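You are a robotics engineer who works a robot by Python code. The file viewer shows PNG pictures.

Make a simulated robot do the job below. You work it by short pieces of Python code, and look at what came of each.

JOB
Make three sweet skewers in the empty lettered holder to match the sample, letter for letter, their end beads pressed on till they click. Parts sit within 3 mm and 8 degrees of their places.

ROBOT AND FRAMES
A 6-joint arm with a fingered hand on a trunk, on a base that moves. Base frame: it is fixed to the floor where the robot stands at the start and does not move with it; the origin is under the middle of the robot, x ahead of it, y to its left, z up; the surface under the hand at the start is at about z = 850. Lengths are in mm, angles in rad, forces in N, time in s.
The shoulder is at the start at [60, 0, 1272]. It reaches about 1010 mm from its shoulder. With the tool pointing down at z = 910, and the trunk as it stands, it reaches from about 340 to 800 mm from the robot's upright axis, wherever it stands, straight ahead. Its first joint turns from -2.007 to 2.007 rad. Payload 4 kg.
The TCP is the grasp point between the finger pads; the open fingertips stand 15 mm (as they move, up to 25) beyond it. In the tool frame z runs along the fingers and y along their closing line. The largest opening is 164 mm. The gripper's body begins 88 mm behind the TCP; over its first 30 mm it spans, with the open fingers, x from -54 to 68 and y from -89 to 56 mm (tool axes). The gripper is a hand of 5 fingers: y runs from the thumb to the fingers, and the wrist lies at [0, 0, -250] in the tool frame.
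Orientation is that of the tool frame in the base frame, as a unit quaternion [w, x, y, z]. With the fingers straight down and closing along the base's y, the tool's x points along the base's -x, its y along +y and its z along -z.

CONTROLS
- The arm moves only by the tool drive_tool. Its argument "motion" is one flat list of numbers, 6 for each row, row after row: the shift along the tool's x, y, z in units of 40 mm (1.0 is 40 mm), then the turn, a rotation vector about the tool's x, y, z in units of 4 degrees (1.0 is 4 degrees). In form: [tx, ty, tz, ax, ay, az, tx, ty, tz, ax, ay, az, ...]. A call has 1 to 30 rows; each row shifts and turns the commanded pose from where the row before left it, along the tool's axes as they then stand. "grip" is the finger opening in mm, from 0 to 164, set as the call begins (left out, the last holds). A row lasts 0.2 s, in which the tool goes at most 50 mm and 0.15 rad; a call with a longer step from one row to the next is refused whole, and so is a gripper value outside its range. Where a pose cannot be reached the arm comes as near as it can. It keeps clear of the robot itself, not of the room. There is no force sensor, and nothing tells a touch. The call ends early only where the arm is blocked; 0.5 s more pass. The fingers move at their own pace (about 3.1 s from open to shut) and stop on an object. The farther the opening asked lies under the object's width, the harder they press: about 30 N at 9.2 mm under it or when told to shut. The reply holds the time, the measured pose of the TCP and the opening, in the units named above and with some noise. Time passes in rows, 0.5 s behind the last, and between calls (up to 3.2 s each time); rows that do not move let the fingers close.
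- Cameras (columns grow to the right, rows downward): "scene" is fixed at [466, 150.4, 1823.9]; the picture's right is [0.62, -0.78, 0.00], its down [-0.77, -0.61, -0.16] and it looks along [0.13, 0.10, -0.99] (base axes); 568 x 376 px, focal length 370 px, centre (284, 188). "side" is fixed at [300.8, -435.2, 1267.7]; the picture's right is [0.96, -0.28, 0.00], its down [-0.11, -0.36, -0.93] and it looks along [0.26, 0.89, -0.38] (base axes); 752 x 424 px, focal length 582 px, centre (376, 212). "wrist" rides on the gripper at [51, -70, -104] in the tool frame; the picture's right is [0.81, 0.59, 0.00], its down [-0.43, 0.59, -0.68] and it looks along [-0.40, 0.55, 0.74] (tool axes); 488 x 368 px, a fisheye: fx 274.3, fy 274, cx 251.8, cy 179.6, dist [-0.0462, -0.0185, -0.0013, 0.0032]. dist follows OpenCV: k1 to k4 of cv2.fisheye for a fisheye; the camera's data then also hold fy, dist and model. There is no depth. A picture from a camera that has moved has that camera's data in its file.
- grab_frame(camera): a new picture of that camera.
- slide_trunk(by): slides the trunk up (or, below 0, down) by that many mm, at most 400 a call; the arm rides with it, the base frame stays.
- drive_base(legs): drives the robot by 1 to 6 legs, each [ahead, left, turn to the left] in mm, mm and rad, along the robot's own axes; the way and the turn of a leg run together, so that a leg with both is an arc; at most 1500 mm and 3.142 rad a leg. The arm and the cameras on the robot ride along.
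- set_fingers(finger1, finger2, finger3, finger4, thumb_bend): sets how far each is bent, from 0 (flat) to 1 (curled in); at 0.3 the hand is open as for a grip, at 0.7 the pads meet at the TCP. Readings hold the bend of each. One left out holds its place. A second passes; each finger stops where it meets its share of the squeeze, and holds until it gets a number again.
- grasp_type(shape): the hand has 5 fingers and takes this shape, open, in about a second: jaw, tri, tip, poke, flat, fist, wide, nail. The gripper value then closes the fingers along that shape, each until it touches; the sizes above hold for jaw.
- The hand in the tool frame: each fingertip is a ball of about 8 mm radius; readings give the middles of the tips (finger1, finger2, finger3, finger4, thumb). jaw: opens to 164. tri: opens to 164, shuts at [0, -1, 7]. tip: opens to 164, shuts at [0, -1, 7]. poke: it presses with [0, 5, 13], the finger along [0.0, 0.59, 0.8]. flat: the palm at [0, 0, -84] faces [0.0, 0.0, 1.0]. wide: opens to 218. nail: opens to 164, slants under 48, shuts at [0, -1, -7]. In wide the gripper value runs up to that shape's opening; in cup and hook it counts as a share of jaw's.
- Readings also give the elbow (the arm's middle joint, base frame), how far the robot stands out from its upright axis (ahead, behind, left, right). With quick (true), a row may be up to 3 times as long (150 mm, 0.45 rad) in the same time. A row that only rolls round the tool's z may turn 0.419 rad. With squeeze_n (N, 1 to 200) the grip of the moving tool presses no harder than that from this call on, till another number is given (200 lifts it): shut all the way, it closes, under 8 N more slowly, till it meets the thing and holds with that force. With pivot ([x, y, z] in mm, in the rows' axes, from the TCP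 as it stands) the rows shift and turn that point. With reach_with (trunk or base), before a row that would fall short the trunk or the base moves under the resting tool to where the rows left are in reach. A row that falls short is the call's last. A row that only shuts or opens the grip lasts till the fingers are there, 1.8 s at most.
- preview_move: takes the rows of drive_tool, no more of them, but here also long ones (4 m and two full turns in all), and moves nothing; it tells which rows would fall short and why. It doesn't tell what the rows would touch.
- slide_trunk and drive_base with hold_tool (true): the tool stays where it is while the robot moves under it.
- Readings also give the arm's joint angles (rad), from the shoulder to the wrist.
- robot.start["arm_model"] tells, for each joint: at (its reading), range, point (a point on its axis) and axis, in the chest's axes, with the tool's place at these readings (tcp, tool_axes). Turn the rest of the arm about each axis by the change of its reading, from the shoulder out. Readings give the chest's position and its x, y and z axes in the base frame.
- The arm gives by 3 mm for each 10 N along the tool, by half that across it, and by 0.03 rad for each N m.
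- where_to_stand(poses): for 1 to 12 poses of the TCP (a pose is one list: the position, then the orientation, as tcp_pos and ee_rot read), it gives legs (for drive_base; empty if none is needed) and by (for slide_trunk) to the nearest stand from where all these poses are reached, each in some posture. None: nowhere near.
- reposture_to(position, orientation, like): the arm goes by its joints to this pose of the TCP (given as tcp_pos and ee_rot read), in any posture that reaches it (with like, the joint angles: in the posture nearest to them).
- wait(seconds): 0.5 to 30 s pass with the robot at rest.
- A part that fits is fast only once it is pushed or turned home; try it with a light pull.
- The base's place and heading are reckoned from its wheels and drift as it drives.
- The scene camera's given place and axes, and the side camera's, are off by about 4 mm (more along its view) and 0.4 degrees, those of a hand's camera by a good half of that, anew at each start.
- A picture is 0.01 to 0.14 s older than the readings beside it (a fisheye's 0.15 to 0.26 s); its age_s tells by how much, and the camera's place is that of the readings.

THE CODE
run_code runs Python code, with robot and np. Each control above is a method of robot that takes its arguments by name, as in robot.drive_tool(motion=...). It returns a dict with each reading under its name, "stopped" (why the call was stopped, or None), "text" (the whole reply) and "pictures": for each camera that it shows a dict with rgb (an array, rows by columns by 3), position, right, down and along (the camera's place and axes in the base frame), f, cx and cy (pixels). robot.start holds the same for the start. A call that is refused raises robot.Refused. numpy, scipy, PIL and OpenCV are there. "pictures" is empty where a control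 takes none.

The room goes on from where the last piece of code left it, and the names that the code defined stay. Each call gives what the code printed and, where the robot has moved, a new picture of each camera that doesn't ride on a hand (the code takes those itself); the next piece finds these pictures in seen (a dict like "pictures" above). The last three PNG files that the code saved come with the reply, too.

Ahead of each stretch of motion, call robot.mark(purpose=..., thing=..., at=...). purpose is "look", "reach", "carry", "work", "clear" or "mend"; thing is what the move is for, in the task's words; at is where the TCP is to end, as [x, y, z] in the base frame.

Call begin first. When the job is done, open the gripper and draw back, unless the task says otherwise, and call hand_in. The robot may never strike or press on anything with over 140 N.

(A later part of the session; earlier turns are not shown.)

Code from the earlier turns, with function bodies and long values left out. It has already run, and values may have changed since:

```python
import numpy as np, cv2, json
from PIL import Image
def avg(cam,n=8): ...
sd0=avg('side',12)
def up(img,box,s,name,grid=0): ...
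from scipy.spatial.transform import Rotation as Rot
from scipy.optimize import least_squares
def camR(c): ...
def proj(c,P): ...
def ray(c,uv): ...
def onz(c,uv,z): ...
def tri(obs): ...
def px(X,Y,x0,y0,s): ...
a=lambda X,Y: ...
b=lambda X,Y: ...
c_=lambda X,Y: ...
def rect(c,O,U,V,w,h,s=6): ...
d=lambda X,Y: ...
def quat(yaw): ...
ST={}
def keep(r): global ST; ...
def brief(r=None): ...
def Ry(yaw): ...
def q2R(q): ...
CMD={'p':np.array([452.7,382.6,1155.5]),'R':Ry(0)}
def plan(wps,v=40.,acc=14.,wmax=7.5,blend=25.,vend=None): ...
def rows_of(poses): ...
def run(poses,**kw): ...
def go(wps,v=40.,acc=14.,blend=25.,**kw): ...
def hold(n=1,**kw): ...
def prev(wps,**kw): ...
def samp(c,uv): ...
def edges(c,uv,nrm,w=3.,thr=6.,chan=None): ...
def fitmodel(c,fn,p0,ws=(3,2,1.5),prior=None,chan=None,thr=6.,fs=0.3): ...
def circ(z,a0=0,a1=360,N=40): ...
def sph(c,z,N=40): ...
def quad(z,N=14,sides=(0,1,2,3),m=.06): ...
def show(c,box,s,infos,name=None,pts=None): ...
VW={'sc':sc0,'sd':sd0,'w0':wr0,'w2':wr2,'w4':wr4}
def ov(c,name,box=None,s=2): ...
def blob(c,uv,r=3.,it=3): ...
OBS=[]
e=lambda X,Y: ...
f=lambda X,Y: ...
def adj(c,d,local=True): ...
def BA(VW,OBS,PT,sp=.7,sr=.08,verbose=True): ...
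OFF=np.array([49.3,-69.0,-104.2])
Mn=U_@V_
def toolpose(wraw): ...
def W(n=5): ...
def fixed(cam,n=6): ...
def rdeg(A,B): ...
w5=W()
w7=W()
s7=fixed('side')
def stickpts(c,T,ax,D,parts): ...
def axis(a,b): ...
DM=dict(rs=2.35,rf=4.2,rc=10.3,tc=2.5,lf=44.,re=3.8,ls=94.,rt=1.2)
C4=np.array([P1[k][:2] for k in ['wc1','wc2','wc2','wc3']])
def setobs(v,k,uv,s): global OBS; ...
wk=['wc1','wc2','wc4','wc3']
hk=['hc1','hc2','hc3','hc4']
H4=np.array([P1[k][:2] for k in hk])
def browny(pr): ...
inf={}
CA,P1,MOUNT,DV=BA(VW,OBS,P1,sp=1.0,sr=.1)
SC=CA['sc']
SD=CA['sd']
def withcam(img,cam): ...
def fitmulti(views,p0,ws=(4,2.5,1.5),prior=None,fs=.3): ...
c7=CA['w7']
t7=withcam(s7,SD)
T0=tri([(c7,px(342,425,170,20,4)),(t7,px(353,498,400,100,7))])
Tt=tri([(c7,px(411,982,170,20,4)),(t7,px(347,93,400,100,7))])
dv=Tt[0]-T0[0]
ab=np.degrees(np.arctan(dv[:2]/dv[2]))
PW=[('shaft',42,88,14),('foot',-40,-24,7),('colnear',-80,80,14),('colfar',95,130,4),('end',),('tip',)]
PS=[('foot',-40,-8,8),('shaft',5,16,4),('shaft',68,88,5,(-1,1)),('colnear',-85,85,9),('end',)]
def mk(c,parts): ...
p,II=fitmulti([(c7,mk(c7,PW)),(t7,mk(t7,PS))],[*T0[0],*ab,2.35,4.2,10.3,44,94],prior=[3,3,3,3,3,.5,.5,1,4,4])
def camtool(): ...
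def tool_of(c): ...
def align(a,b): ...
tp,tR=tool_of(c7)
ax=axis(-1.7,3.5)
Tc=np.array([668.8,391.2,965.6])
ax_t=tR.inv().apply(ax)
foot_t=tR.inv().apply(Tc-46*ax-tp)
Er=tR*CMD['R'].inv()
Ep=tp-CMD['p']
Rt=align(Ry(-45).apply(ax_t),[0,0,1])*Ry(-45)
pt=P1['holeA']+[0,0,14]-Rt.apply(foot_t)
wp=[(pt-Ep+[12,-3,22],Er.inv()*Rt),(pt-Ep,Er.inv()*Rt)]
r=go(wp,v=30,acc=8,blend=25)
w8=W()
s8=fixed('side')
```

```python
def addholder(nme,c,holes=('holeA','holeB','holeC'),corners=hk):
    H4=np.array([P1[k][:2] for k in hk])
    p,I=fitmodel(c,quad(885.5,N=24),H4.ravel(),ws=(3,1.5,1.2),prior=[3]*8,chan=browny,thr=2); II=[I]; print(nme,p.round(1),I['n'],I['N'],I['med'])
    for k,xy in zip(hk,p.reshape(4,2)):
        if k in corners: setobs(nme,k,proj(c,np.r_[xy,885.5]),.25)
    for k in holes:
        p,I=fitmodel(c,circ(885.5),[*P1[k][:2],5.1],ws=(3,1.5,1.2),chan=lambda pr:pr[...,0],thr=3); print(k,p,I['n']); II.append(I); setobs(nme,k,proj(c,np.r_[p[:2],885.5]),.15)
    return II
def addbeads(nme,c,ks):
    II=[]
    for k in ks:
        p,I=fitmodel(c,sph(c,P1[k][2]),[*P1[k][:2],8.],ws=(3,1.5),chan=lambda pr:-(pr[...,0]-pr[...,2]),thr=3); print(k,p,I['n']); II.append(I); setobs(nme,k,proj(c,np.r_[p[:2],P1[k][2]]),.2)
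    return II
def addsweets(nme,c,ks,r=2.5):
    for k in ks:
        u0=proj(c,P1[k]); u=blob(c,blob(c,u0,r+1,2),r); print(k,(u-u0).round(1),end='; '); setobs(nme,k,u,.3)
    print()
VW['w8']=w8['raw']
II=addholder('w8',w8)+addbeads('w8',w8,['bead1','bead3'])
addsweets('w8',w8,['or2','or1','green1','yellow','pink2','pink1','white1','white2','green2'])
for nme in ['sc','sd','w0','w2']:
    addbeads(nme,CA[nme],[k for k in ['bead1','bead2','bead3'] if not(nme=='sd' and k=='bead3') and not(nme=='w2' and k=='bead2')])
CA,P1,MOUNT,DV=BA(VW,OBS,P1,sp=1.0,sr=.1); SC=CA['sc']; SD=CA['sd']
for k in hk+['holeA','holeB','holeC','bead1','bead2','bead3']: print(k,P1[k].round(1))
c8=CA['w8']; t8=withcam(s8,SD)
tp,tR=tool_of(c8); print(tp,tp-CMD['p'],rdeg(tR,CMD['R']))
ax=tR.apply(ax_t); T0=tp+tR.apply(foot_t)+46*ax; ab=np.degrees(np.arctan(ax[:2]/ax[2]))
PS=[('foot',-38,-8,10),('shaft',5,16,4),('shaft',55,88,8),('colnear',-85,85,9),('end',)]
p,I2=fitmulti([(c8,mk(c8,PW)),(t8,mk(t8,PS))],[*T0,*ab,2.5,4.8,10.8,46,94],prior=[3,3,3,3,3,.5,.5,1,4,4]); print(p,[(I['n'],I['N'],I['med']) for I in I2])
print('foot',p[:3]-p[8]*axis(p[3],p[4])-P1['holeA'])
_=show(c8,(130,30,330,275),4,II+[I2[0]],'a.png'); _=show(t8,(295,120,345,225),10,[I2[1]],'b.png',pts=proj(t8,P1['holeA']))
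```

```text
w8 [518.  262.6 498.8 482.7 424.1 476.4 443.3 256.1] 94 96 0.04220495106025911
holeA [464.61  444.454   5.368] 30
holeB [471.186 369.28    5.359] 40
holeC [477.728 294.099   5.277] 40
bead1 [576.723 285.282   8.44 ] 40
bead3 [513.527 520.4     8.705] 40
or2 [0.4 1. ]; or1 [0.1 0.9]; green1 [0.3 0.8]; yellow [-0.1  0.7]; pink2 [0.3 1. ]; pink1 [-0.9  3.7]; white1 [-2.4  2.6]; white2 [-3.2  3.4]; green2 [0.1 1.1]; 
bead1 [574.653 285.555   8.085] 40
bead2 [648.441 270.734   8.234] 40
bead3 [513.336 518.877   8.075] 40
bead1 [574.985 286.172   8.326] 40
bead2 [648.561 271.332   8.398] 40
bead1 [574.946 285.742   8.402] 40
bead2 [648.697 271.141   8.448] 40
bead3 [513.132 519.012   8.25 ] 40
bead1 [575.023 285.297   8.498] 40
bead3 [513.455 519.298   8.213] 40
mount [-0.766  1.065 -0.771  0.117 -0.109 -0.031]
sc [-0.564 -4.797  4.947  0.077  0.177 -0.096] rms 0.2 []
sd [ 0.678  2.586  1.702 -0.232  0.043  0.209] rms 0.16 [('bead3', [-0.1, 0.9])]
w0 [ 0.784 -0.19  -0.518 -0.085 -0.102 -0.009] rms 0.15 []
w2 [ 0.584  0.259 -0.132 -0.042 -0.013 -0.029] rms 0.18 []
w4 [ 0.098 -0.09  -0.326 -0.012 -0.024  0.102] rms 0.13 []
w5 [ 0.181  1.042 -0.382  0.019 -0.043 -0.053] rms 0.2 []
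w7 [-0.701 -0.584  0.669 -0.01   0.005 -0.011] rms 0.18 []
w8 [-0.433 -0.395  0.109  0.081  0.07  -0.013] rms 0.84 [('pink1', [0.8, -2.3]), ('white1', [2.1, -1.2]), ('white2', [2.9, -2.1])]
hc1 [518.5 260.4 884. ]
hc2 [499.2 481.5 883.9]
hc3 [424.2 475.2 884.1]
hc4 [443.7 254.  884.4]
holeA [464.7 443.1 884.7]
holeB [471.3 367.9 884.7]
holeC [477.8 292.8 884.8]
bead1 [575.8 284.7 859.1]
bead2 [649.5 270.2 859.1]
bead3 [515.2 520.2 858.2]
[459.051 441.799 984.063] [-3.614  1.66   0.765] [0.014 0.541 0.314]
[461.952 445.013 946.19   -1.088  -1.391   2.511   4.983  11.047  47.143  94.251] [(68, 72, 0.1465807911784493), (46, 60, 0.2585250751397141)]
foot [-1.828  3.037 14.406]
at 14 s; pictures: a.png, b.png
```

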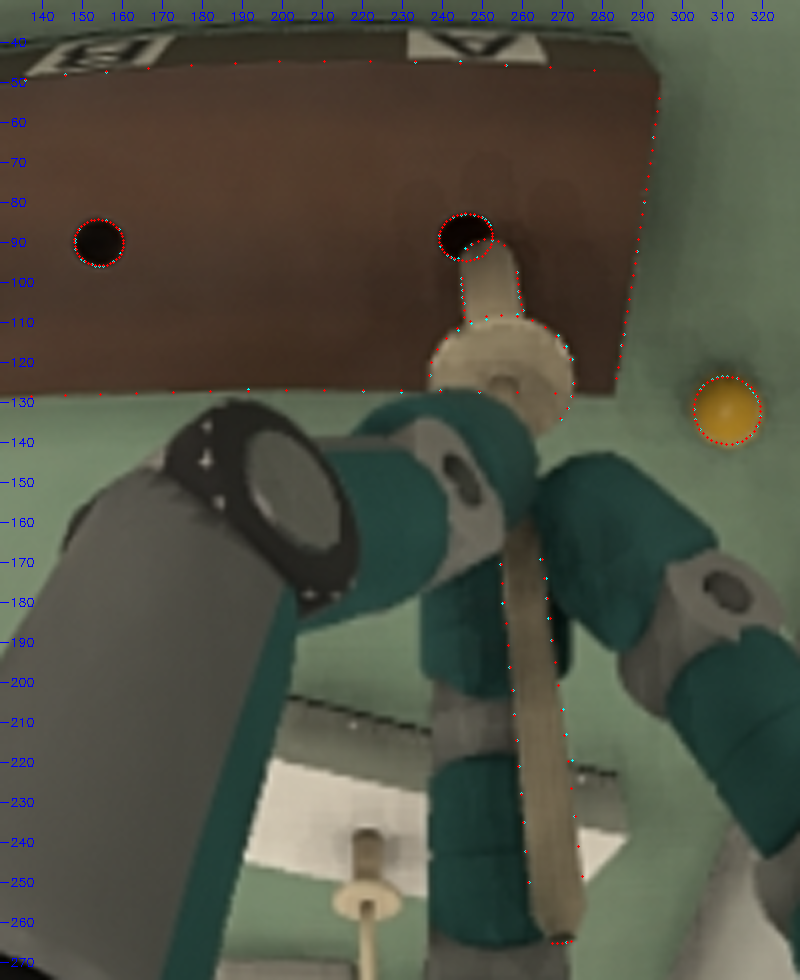

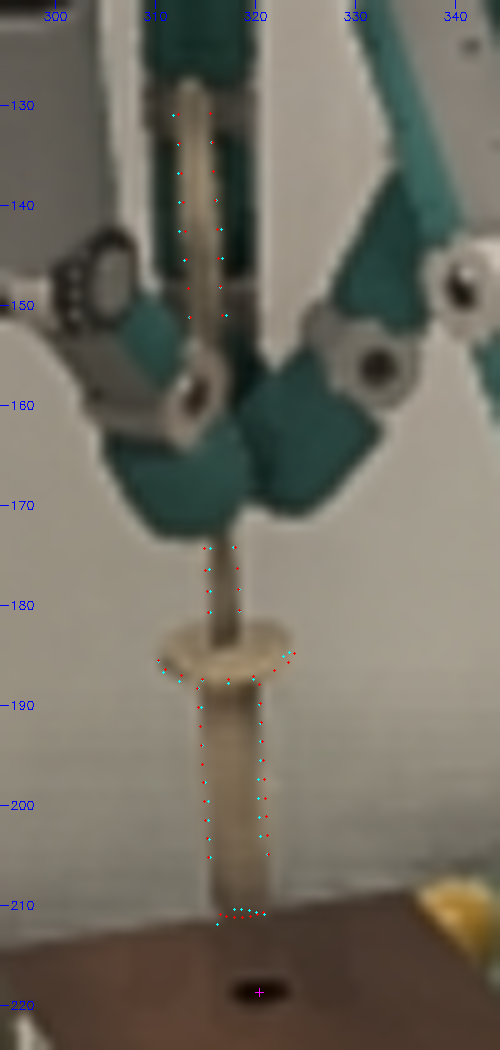

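```python
OBS=[o for o in OBS if not(o[0]=='w8' and o[1] in('pink1','white1','white2'))]
CA,P1,MOUNT,DV=BA(VW,OBS,P1,sp=1.0,sr=.1); SC=CA['sc']; SD=CA['sd']
for k in hk+['holeA','holeB','holeC','bead1','bead2','bead3']: print(k,P1[k].round(1))
def holdermodel(holes):
    C=np.array([P1[k] for k in hk]); M=C.mean(0); G=[]
    o=[[],[],[]]
    for i in range(4):
        A,B=C[i],C[(i+1)%4]; N=36 if i%2==0 else 16; t=np.linspace(.05,.95,N)[:,None]; P=A+t*(B-A); o[0].append(P); o[1].append(P+.01*((A+B)/2-M)); o[2].append(P+.01*(B-A))
    G.append(([np.vstack(x) for x in o],browny,2))
    for k in holes: G.append((circ(P1[k][2],N=24)([*P1[k][:2],5.33]),lambda pr:pr[...,0],3))
    return G
def pnp(c,G,ws=(4,2,1.2),sp=1.2,sr=.1):
    d=np.zeros(6)
    for w in ws:
        cc=adj(c,d); Ps=[];Q=[];Ns=[]
        for (P,Po,Pt),ch,thr in G:
            uv=proj(cc,P); tg=proj(cc,Pt)-uv; n=np.stack([tg[:,1],-tg[:,0]],1); n/=np.linalg.norm(n,axis=1)[:,None]+1e-12
            n*=np.where(((proj(cc,Po)-uv)*n).sum(1)<0,-1,1)[:,None]
            q,ok=edges(cc,uv,n,w,thr,ch); Ps.append(P[ok]);Q.append(q[ok]);Ns.append(n[ok])
        Ps=np.vstack(Ps);Q=np.vstack(Q);Ns=np.vstack(Ns)
        res=lambda x:np.r_[((proj(adj(c,x),Ps)-Q)*Ns).sum(1),.3*x/np.array([sp]*3+[sr]*3)*1.5]
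        d=least_squares(res,d,loss='soft_l1',f_scale=.3).x; d=least_squares(res,d,loss='cauchy',f_scale=.3).x
    r=res(d)[:-6]; cc=adj(c,d); cc['I']=dict(q=Q,uv=proj(cc,Ps)); print('pnp',d.round(2),'inl',(abs(r)<.5).sum(),'/',len(r),'med',np.median(abs(r)).round(2))
    return cc
DM.update(rs=2.5,rf=5.,rc=11.,tc=2.5,lf=47.,re=4.6,ls=94.3,rt=1.3)
def mk5(c,parts): return lambda p: stickpts(c,p[:3],axis(p[3],p[4]),DM,parts)
def meas_stick(c,t,hole,PSx=None):
    global ax_t,foot_t
    tp,tR=tool_of(c); ax=tR.apply(ax_t); T0=tp+tR.apply(foot_t)+DM['lf']*ax; ab=np.degrees(np.arctan(ax[:2]/ax[2]))
    p,I2=fitmulti([(c,mk5(c,PW)),(t,mk5(t,PSx or PS[:-1]))],[*T0,*ab],prior=[3,3,3,3,3]); ax=axis(p[3],p[4]); foot=p[:3]-DM['lf']*ax
    ax_t=tR.inv().apply(ax); foot_t=tR.inv().apply(foot-tp)
    print('fit',[(I['n'],I['N'],round(I['med'],2)) for I in I2],'foot-hole',(foot-P1[hole]).round(2),'tilt',p[3:].round(2),'E',(tp-CMD['p']).round(1))
    return foot,ax,tp,I2
def correct(foot,ax,tp,target,up=[0,0,1]):
    dR=align(ax,up); newtp=target+dR.apply(tp-foot)
    return CMD['p']+newtp-tp,dR*CMD['R']
c8=pnp(adj(w8['raw'],MOUNT),holdermodel(['holeA','holeB','holeC'])); t8=withcam(s8,SD)
foot,ax,tp,I2=meas_stick(c8,t8,'holeA')
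q=correct(foot,ax,tp,P1['holeA']+[0,0,4]); print(q[0]-CMD['p'])
robot.mark(purpose='carry',thing='first stick',at=(q[0]-[0,0,25]).round(1).tolist())
r=go([q],v=5,acc=3)
keep(robot.wait(seconds=0.5))
w9=W(); t9=fixed('side'); c9=pnp(w9,holdermodel(['holeB','holeC']))
foot,ax,tp,I2=meas_stick(c9,t9,'holeA')
_=show(c9,(200,50,310,275),5,[c9['I'],I2[0]],'a.png',pts=proj(c9,P1['holeA'])); _=show(t9,(295,120,345,225),10,[I2[1]],'b.png',pts=proj(t9,P1['holeA']))
```

```text
mount [-0.954  0.801 -1.07   0.    -0.063  0.036]
sc [-0.64  -4.373  5.103  0.104  0.161 -0.067] rms 0.2 []
sd [ 1.06   2.602  1.659 -0.185  0.013  0.365] rms 0.14 []
w0 [ 0.651  0.067 -0.395 -0.027 -0.1    0.009] rms 0.15 []
w2 [ 0.358  0.283 -0.258 -0.012 -0.006 -0.035] rms 0.17 []
w4 [ 0.048 -0.24  -0.191 -0.006  0.001  0.101] rms 0.13 []
w5 [ 0.339  1.106 -0.289  0.02  -0.036 -0.056] rms 0.21 []
w7 [-0.621 -0.635  0.699 -0.007  0.01  -0.014] rms 0.17 []
w8 [-0.409 -0.374 -0.099  0.009  0.036  0.009] rms 0.1 []
hc1 [518.2 260.6 884.6]
hc2 [499.  481.3 885.1]
hc3 [424.1 475.  885.5]
hc4 [443.5 254.4 884.9]
holeA [464.5 443.  885.8]
holeB [471.1 368.  885.6]
holeC [477.6 293.  885.5]
bead1 [575.6 284.8 859.8]
bead2 [649.3 270.4 859.4]
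bead3 [515.  519.8 859.9]
pnp [-0.07 -0.23  0.09  0.07 -0.05 -0.02] inl 165 / 166 med 0.08
fit [(66, 72, 0.12), (44, 53, 0.2)] foot-hole [-1.58  3.13 13.62] tilt [-1.12 -1.38] E [-3.5  1.8  0.9]
[ 3.235 -1.079 -9.484]
rows 4 t 15.7 tcp [464.6, 439.8, 973.3] err [-1.299  0.741 -0.514] rot err [0.055 0.028 0.119] gap 0.0 stopped None
pnp [ 0.22  0.44 -0.59  0.04 -0.13 -0.03] inl 146 / 146 med 0.08
fit [(64, 72, 0.14), (43, 53, 0.13)] foot-hole [1.77 0.4  2.65] tilt [-0.31 -0.45] E [-2.4  1.6  0.4]
at 16 s; pictures: scene, side, a.png, b.png
```

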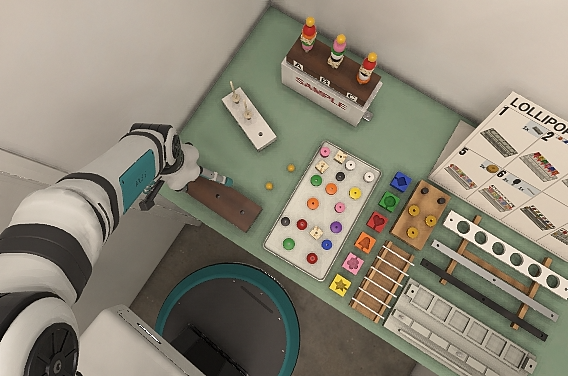

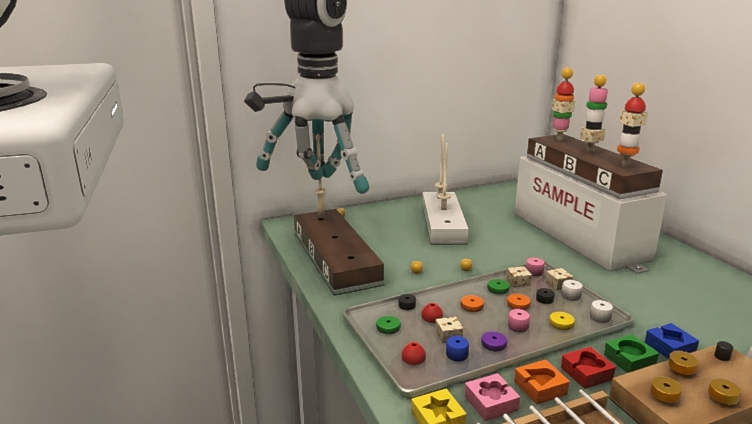

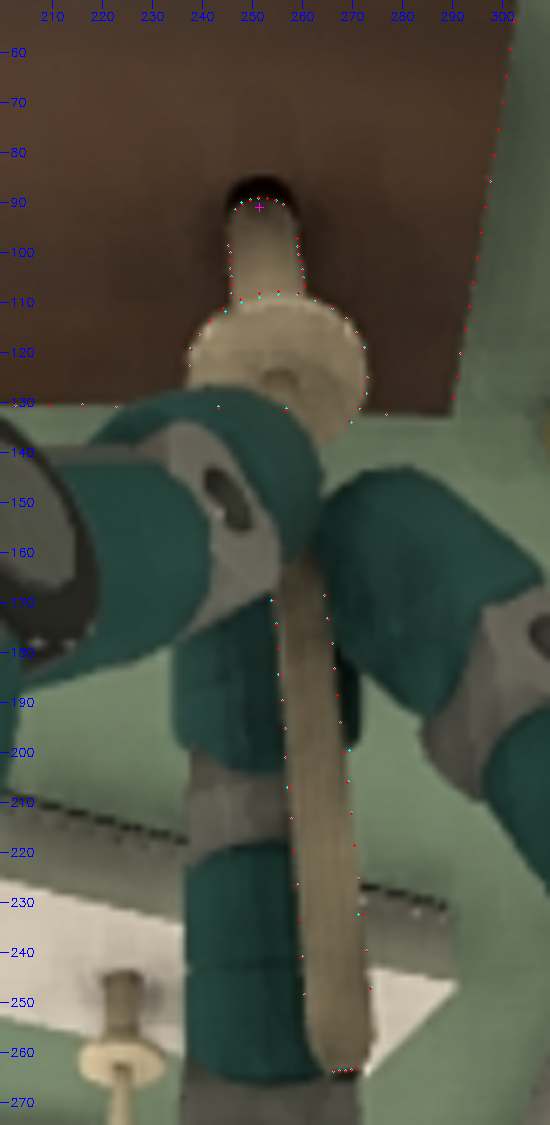

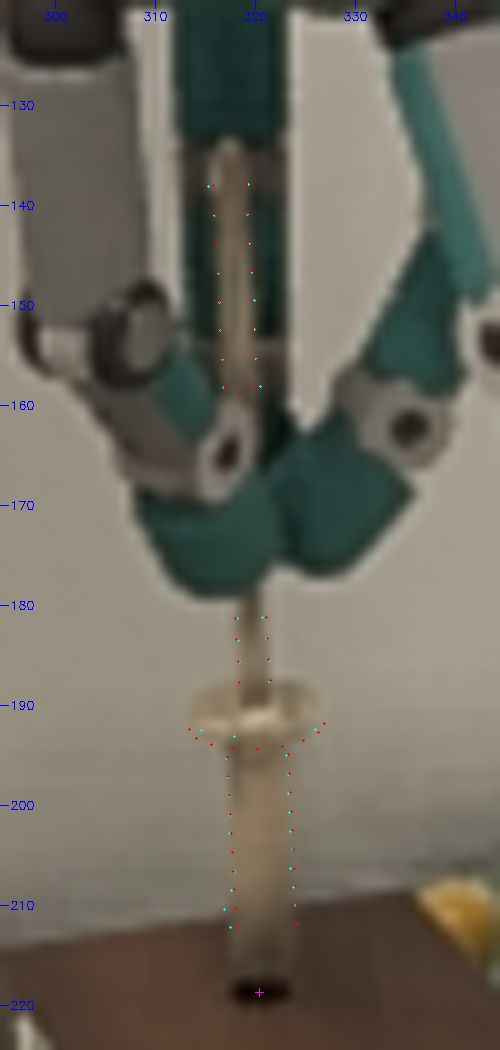

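```python
r=run([(CMD['p']+[-1.6,-.35,-.5],CMD['R'])]*2)
w10=W(); t10=fixed('side'); c10=pnp(w10,holdermodel(['holeB','holeC']))
foot,ax,tp,I2=meas_stick(c10,t10,'holeA')
_=show(c10,(220,70,290,145),10,[I2[0]],'a.png',pts=proj(c10,P1['holeA'])); _=show(t10,(300,180,345,225),14,[I2[1]],'b.png',pts=proj(t10,P1['holeA']))
```

```text
rows 2 t 17.1 tcp [463.2, 438.5, 972.9] err [-1.099 -0.209 -0.414] rot err [0.055 0.028 0.119] gap 0.2 stopped None
pnp [ 0.58 -0.41 -0.73  0.08 -0.14  0.02] inl 144 / 146 med 0.1
fit [(63, 72, 0.14), (40, 53, 0.28)] foot-hole [0.18 0.3  3.99] tilt [-0.2  -0.96] E [-2.2  1.1  1. ]
at 17 s; pictures: scene, side, a.png, b.png
```

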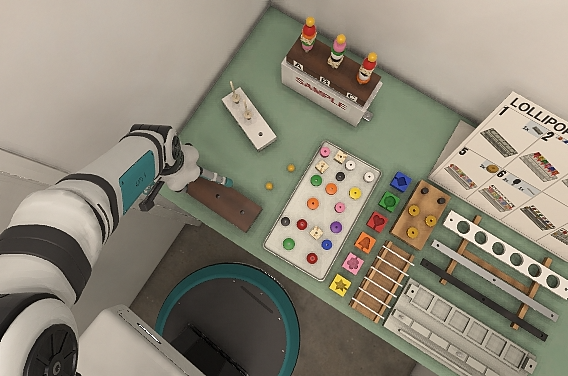

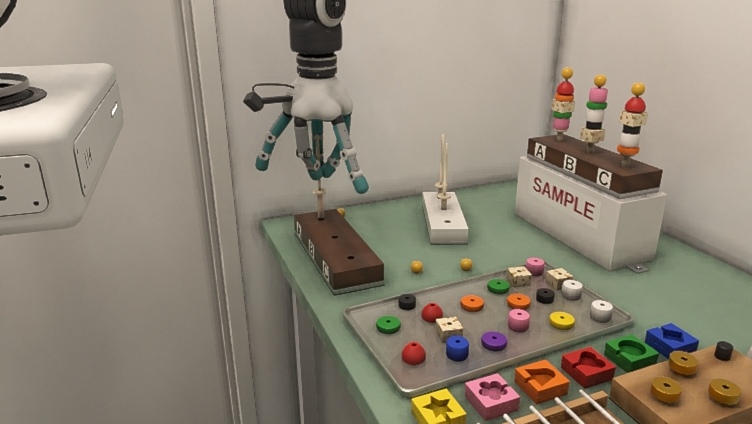

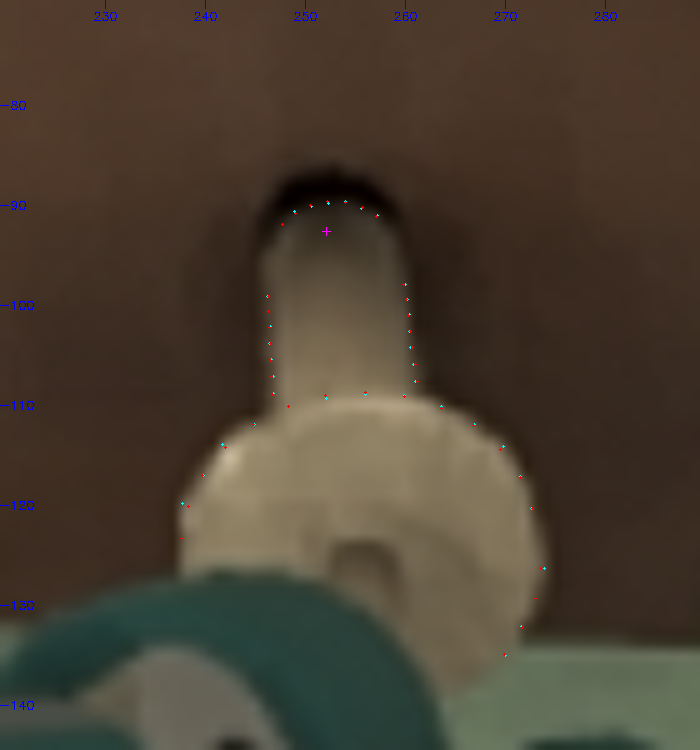

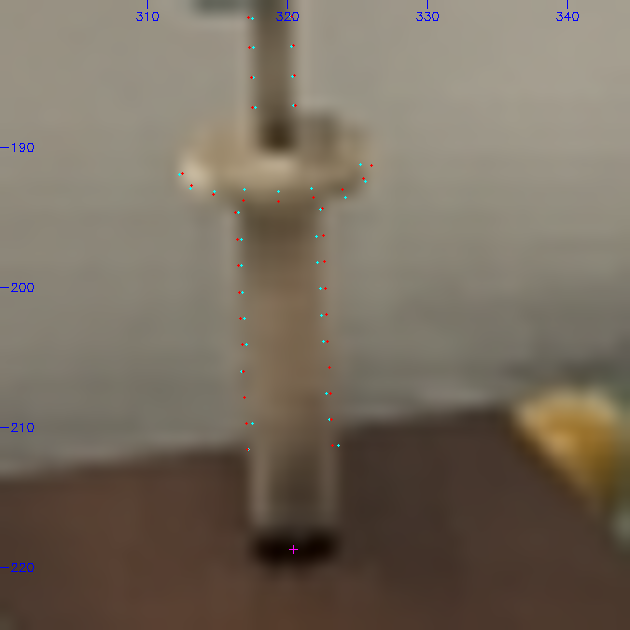

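```python
robot.mark(purpose='carry',thing='first stick',at=[462,440,948])
r=run([(CMD['p']+[0,-.2,-z],CMD['R']) for z in (2,4,6,9,12)])
w11=W(); t11=fixed('side'); c11=pnp(w11,holdermodel(['holeB','holeC']))
foot,ax,tp,I2=meas_stick(c11,t11,'holeA')
_=show(c11,(220,70,290,145),10,[I2[0]],'a.png',pts=proj(c11,P1['holeA'])); _=show(t11,(300,180,345,225),14,[I2[1]],'b.png',pts=proj(t11,P1['holeA']))
```

```text
rows 5 t 18.6 tcp [462.4, 437.9, 961.4] err [-1.899 -0.609  0.086] rot err [0.055 0.028 0.119] gap 0.6 stopped None
pnp [ 1.82  0.46  0.47  0.29 -0.06 -0.03] inl 140 / 142 med 0.08
fit [(53, 72, 0.18), (35, 53, 0.23)] foot-hole [ 0.6  -0.16 -7.66] tilt [-1.29 -0.67] E [-3.1  1.6  1.9]
at 19 s; pictures: scene, side, a.png, b.png
```

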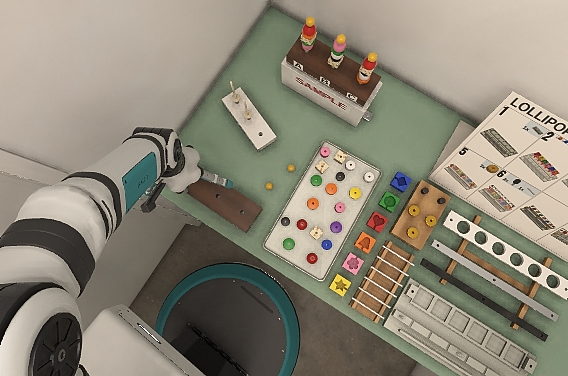

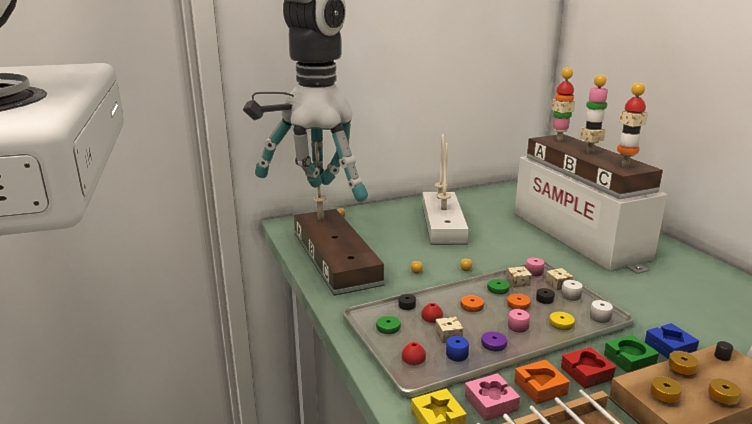

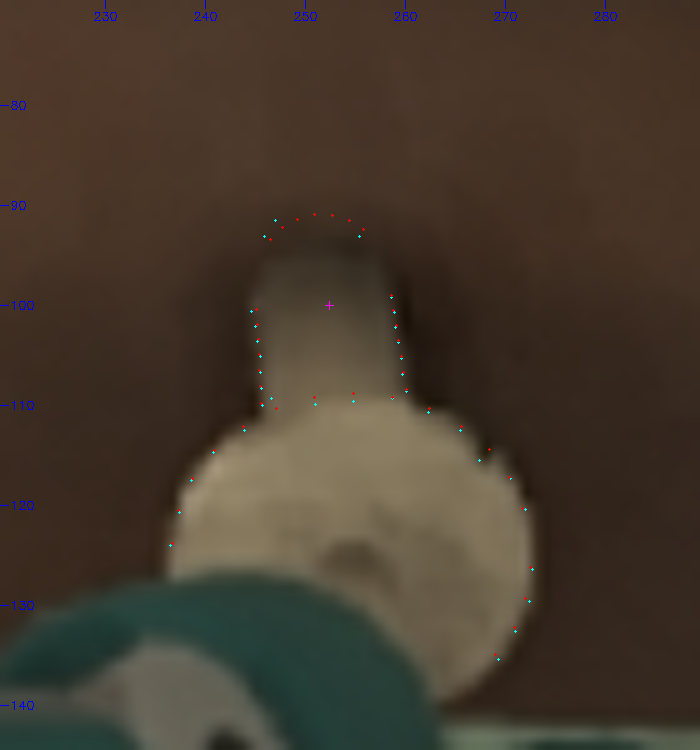

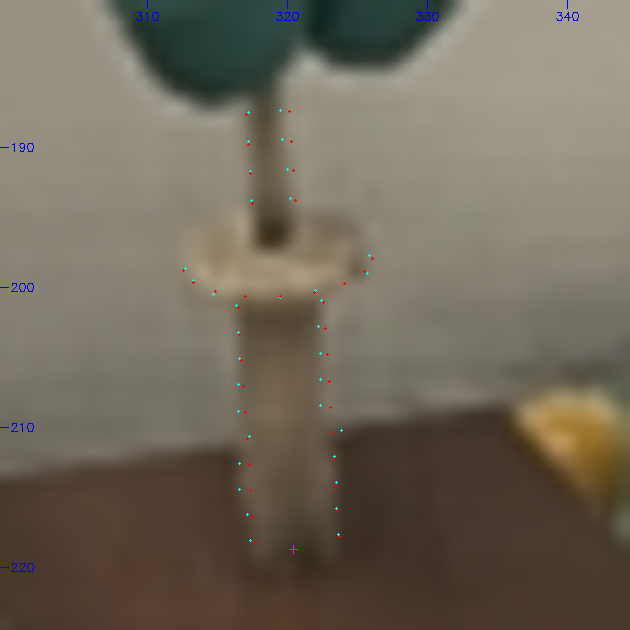

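```python
r=run([(CMD['p']+[1.2*min(1,z/8),.8*min(1,z/8),-z],CMD['R']) for z in (3,7,11,14,16.5)])
w12=W(); t12=fixed('side'); c12=pnp(w12,holdermodel(['holeB','holeC']))
PW0=PW; PW=[('shaft',42,88,14),('colnear',-80,80,14),('colfar',95,130,4),('tip',)]
foot,ax,tp,I2=meas_stick(c12,t12,'holeA',[('foot',-18,-8,5),('shaft',5,16,4),('shaft',55,88,8),('colnear',-85,85,9)]); PW=PW0
_=show(c12,(200,70,310,275),5,[I2[0]],'a.png',pts=proj(c12,P1['holeA'])); _=show(t12,(300,180,345,225),14,[I2[1]],'b.png',pts=proj(t12,P1['holeA']))
_=up(sd0['rgb'],(545,60,655,180),9,'c.png',10)
```

```text
rows 5 t 20.1 tcp [464.7, 439.4, 946.1] err [-0.799  0.091  1.286] rot err [0.055 0.028 0.119] gap 0.2 stopped None
pnp [ 1.4   0.32 -0.58  0.1  -0.15 -0.08] inl 135 / 135 med 0.09
fit [(46, 51, 0.16), (24, 43, 0.42)] foot-hole [  1.78   0.89 -24.61] tilt [-0.56 -0.79] E [-2.7  1.7  1.7]
at 20 s; pictures: scene, side, a.png, b.png, c.png
```

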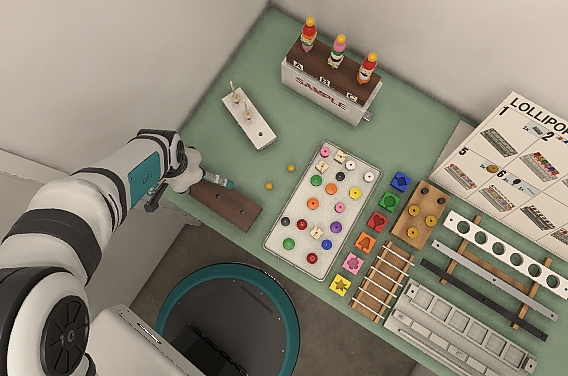

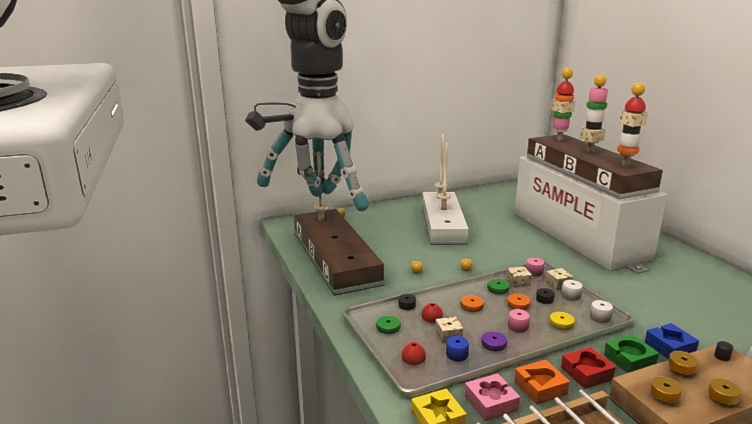

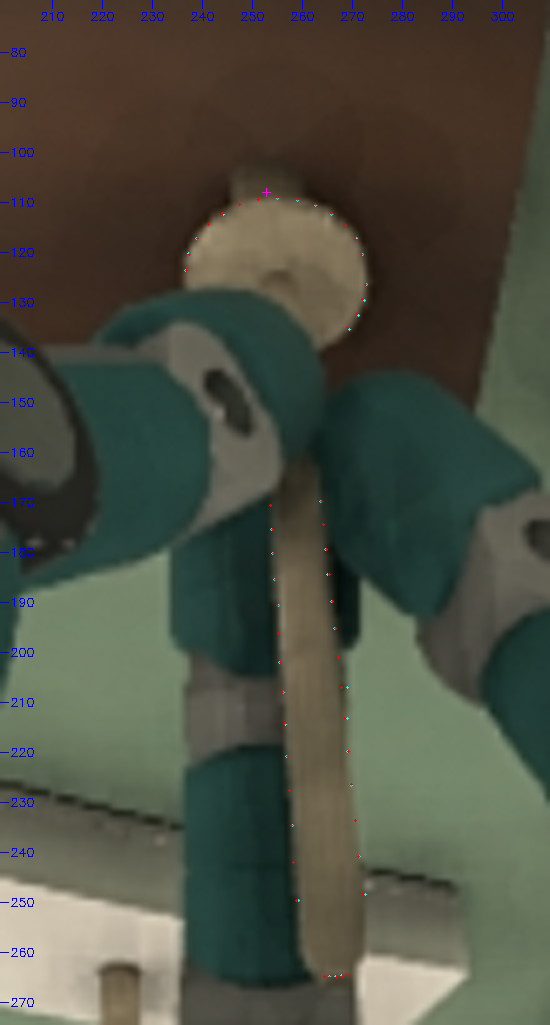

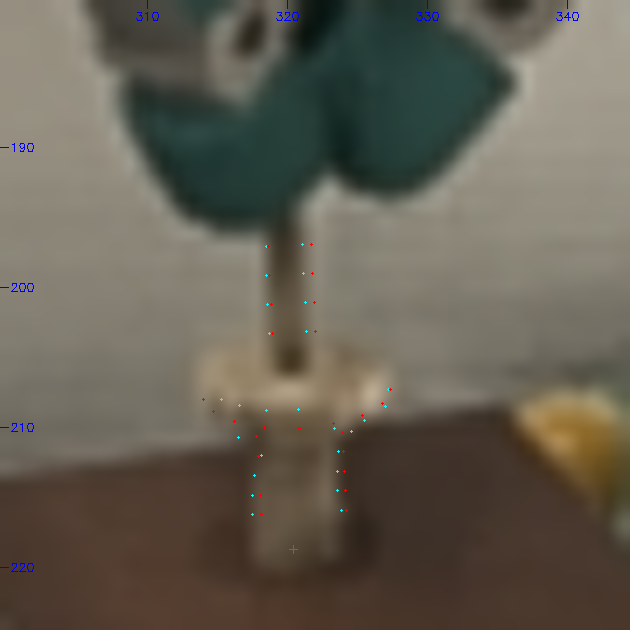

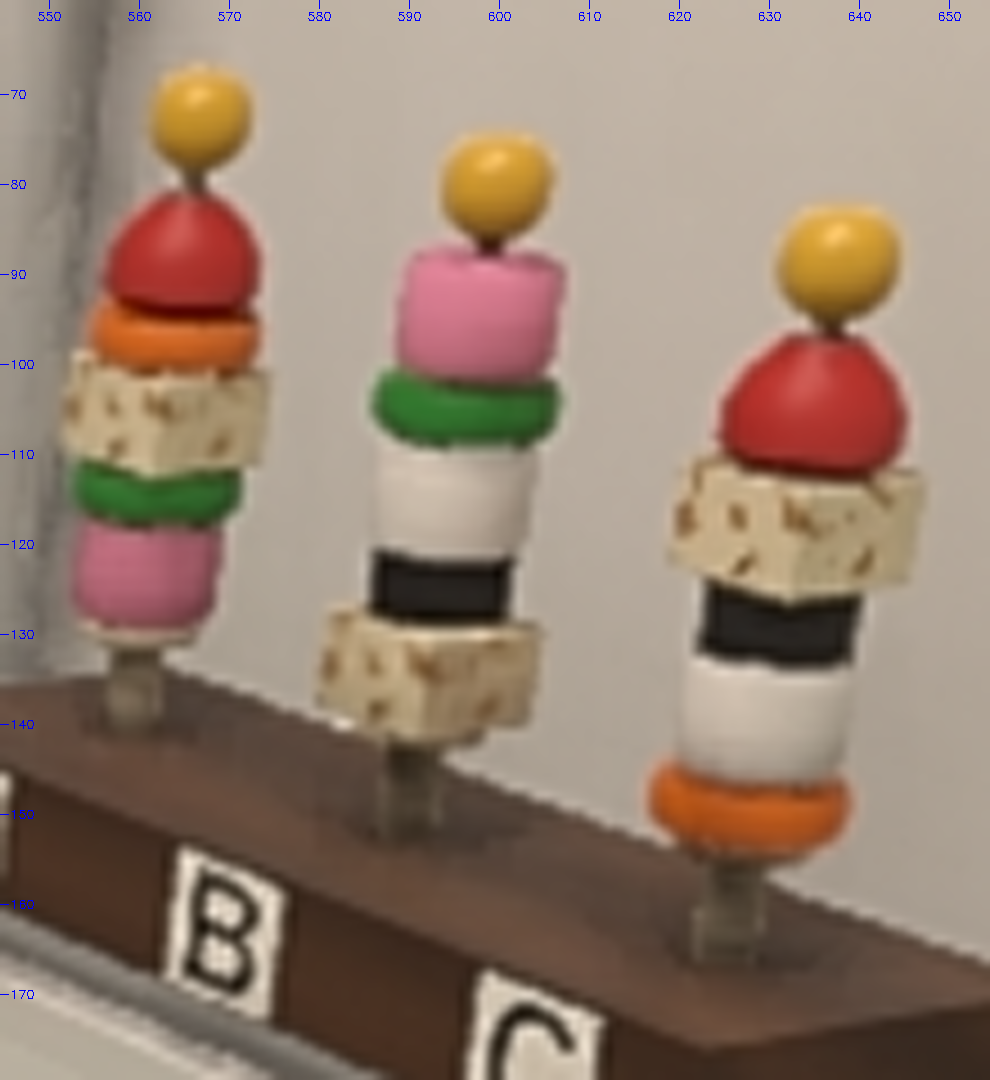

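```python
robot.mark(purpose='work',thing='first stick',at=[464,440,943])
r=run([(CMD['p']+[-.4,0,-z],CMD['R']) for z in (1.5,3)])
t13=fixed('side')
robot.mark(purpose='clear',thing='first stick',at=[464,440,1030])
r=hold(2,grip=30)
w13=W(); t14=fixed('side')
ims=[up(t['rgb'],(305,185,340,225),10,None,10) for t in (t12,t13,t14)]
Image.fromarray(np.hstack(ims)).save('a.png'); _=up(w13['rgb'],(170,70,340,275),4,'b.png',10); print(ST['fingertips'])
```

```text
rows 2 t 21.0 tcp [465.5, 439.4, 943.8] err [0.401 0.091 1.986] rot err [0.055 0.028 0.119] gap 0.5 stopped None
rows 2 t 23.1 tcp [465.7, 439.4, 943.3] err [0.601 0.091 1.486] rot err [0.055 0.028 0.119] gap 30.5 stopped None
[[111.8, -35.8, -9.8], [14.2, 17.9, 7.4], [-14.0, 18.9, 5.7], [-110.4, -35.6, -6.7], [0.3, -22.8, 5.9]]
at 23 s; pictures: scene, side, a.png, b.png
```

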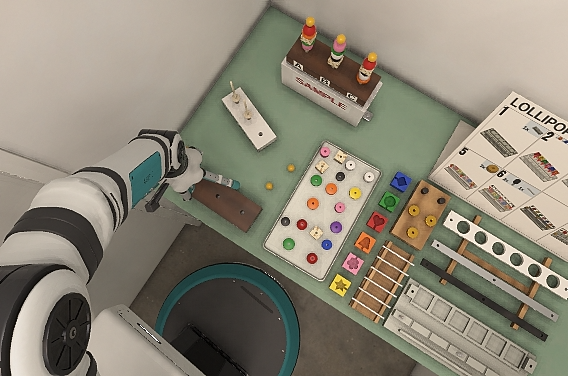

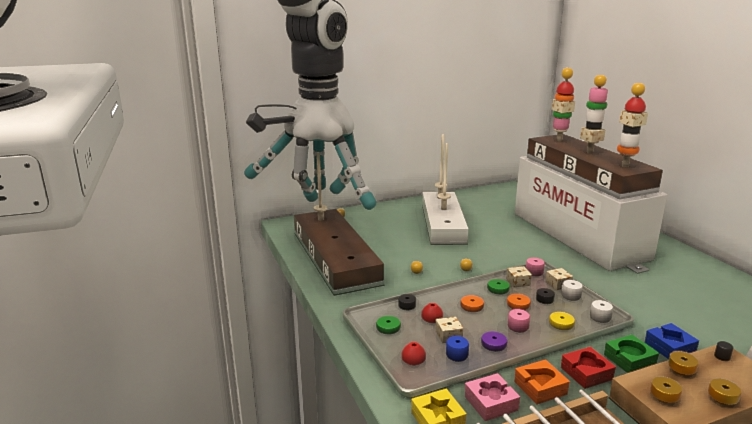

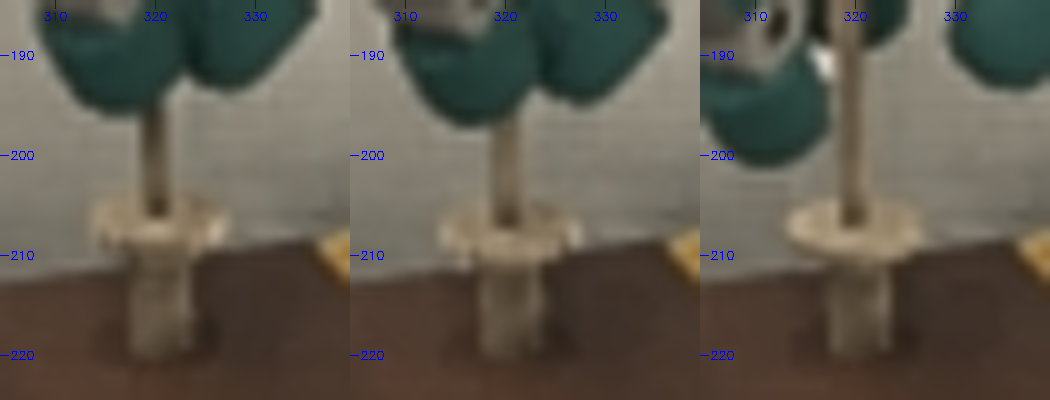

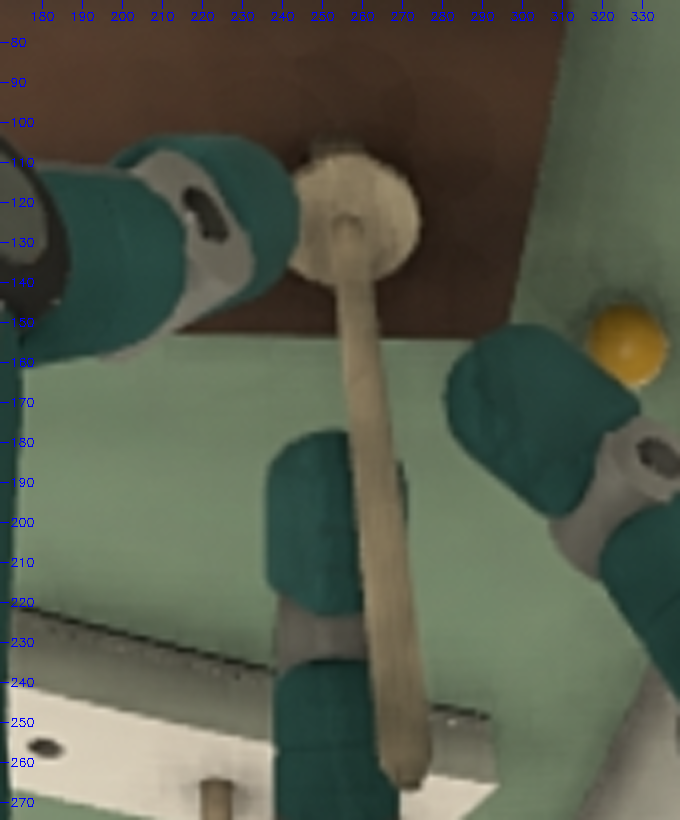

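```python
print(ax_t,foot_t,'at pads',foot_t+ax_t*(foot_t[2]-7)/(-ax_t[2]))
SP=(foot_t+ax_t*(foot_t[2]-7)/(-ax_t[2]))*[1,1,0]
ER=Rot.from_rotvec(np.radians([-.2,.35,.25]))
def cmdR(R): return ER.inv()*R
tgt=np.r_[P1['tip2'][:2],945.]-Ry(-16).apply(SP); Ep=np.array([-2,-.5,1.])
print(P1['tip2'],P1['col2'],tgt)
robot.mark(purpose='reach',thing='second stick',at=tgt.round(1).tolist())
Rg=cmdR(Ry(-16)); up0=CMD['p']+[0,0,100]
r=go([(up0,CMD['R']),(np.r_[(tgt-Ep)[:2],1045],Rg),(tgt-Ep,Rg)],v=35,acc=9,blend=22)
w14=W()
def standmodel():
    C=np.array([P1[k] for k in wk]); M=C.mean(0); o=[[],[],[]]
    for i in range(4):
        A,B=C[i],C[(i+1)%4]; N=16 if i%2==0 else 36; t=np.linspace(.05,.95,N)[:,None]; P=A+t*(B-A); o[0].append(P); o[1].append(P+.01*((A+B)/2-M)); o[2].append(P+.01*(B-A))
    return [([np.vstack(x) for x in o],lambda pr:-pr[...,0],6)]
c14=pnp(w14,standmodel()); tp,tR=tool_of(c14); print(tp-tgt,rdeg(tR,Ry(-16)))
_=show(c14,(130,10,350,270),4,[c14['I']],'a.png',pts=proj(c14,np.array([P1['col2'],P1['tip2'],tp+tR.apply(SP+[0,0,7])])))
```

```text
[ 0.041  0.01  -0.999] [-4.162  2.307 85.312] at pads [-0.959  3.088  7.   ]
[683.787 440.482 998.437] [683.367 440.608 903.407] [682.015 437.778 945.   ]
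rows 16 t 26.7 tcp [686.4, 438.7, 945.0] err [2.385 0.422 1.   ] rot err [-0.232  0.123  0.038] gap 30.5 stopped None
pnp [ 0.19  2.94 -1.74 -0.01 -0.36 -0.42] inl 71 / 73 med 0.08
[3.093 0.757 3.681] [-0.418 -0.511 -0.238]
at 27 s; pictures: scene, side, a.png
```

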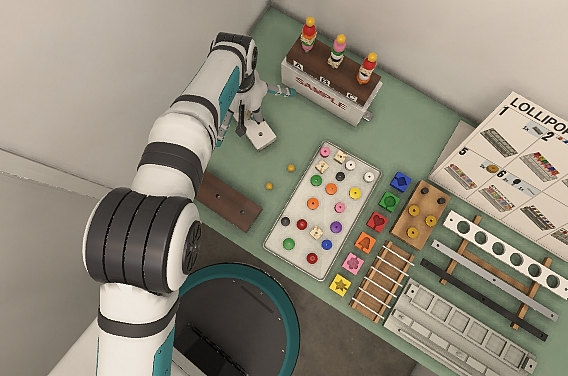

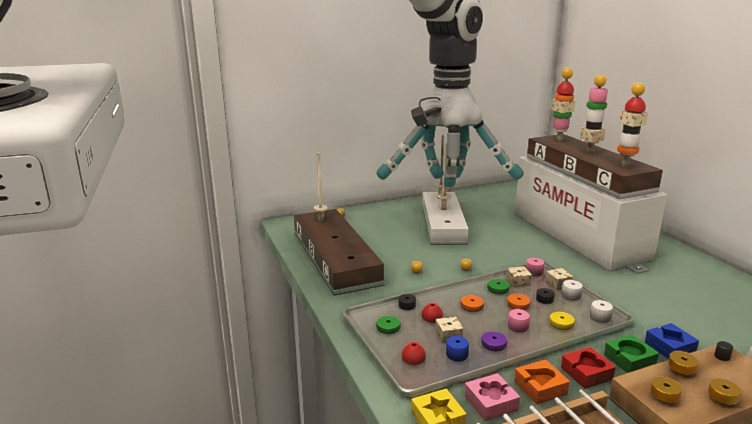

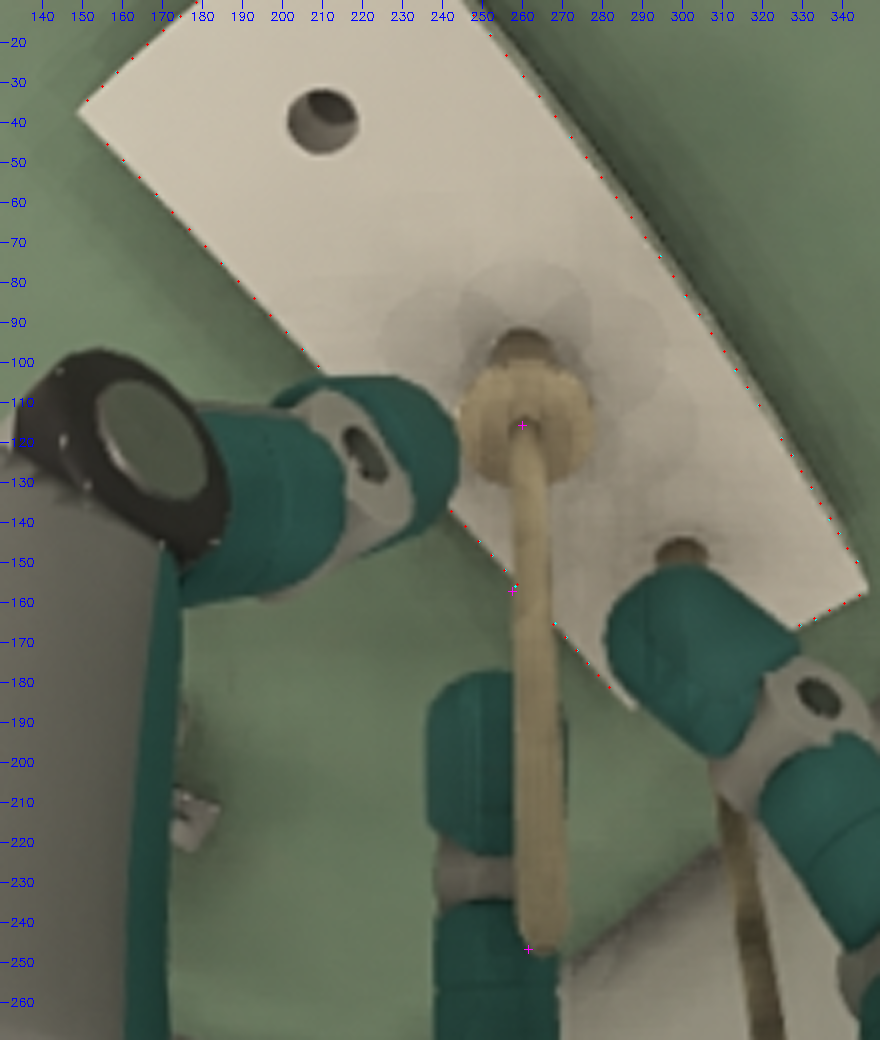

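```python
keep(robot.wait(seconds=0.5)); brief()
w15=W(); c15=pnp(w15,standmodel()); tp,tR=tool_of(c15); print(tp-tgt,rdeg(tR,Ry(-16)))
PWs=[('shaft',8,88,24),('colnear',-70,70,14),('colfar',110,160,5),('colfar',200,250,5),('tip',)]
def fit_standing(c,T0,ab=(0,0),parts=PWs,prior=[1,1,.5,.7,.7]):
    p,I=fitmulti([(c,mk5(c,parts))],[*T0,*ab],prior=prior,ws=(4,2.5,1.5)); print('stick',p.round(2),I[0]['n'],I[0]['N'],round(I[0]['med'],2)); return p,I[0]
p,I=fit_standing(c15,np.r_[P1['col2'][:2],904.])
at=p[:3]+axis(p[3],p[4])*(tp[2]-7-p[2]); d=at-(tp+tR.apply(SP+[0,0,7])); print(d)
_=show(c15,(130,10,350,270),4,[c15['I'],I],'a.png',pts=proj(c15,np.array([tp+tR.apply(SP+[0,0,7])])))
```

```text
t 27.2 tcp [686.4, 438.8, 945.2] rot [0.003, 0.141, 0.99, 0.001] gap 30.5 stopped None
pnp [ 0.64 -0.09  0.6  -0.   -0.46 -0.43] inl 74 / 77 med 0.1
[2.534 0.666 0.151] [-0.468 -0.591 -0.297]
stick [683.11 441.05 904.52  -0.38   0.28] 54 77 0.24
[-3.523  0.136  0.002]
at 27 s; pictures: scene, side, a.png
```

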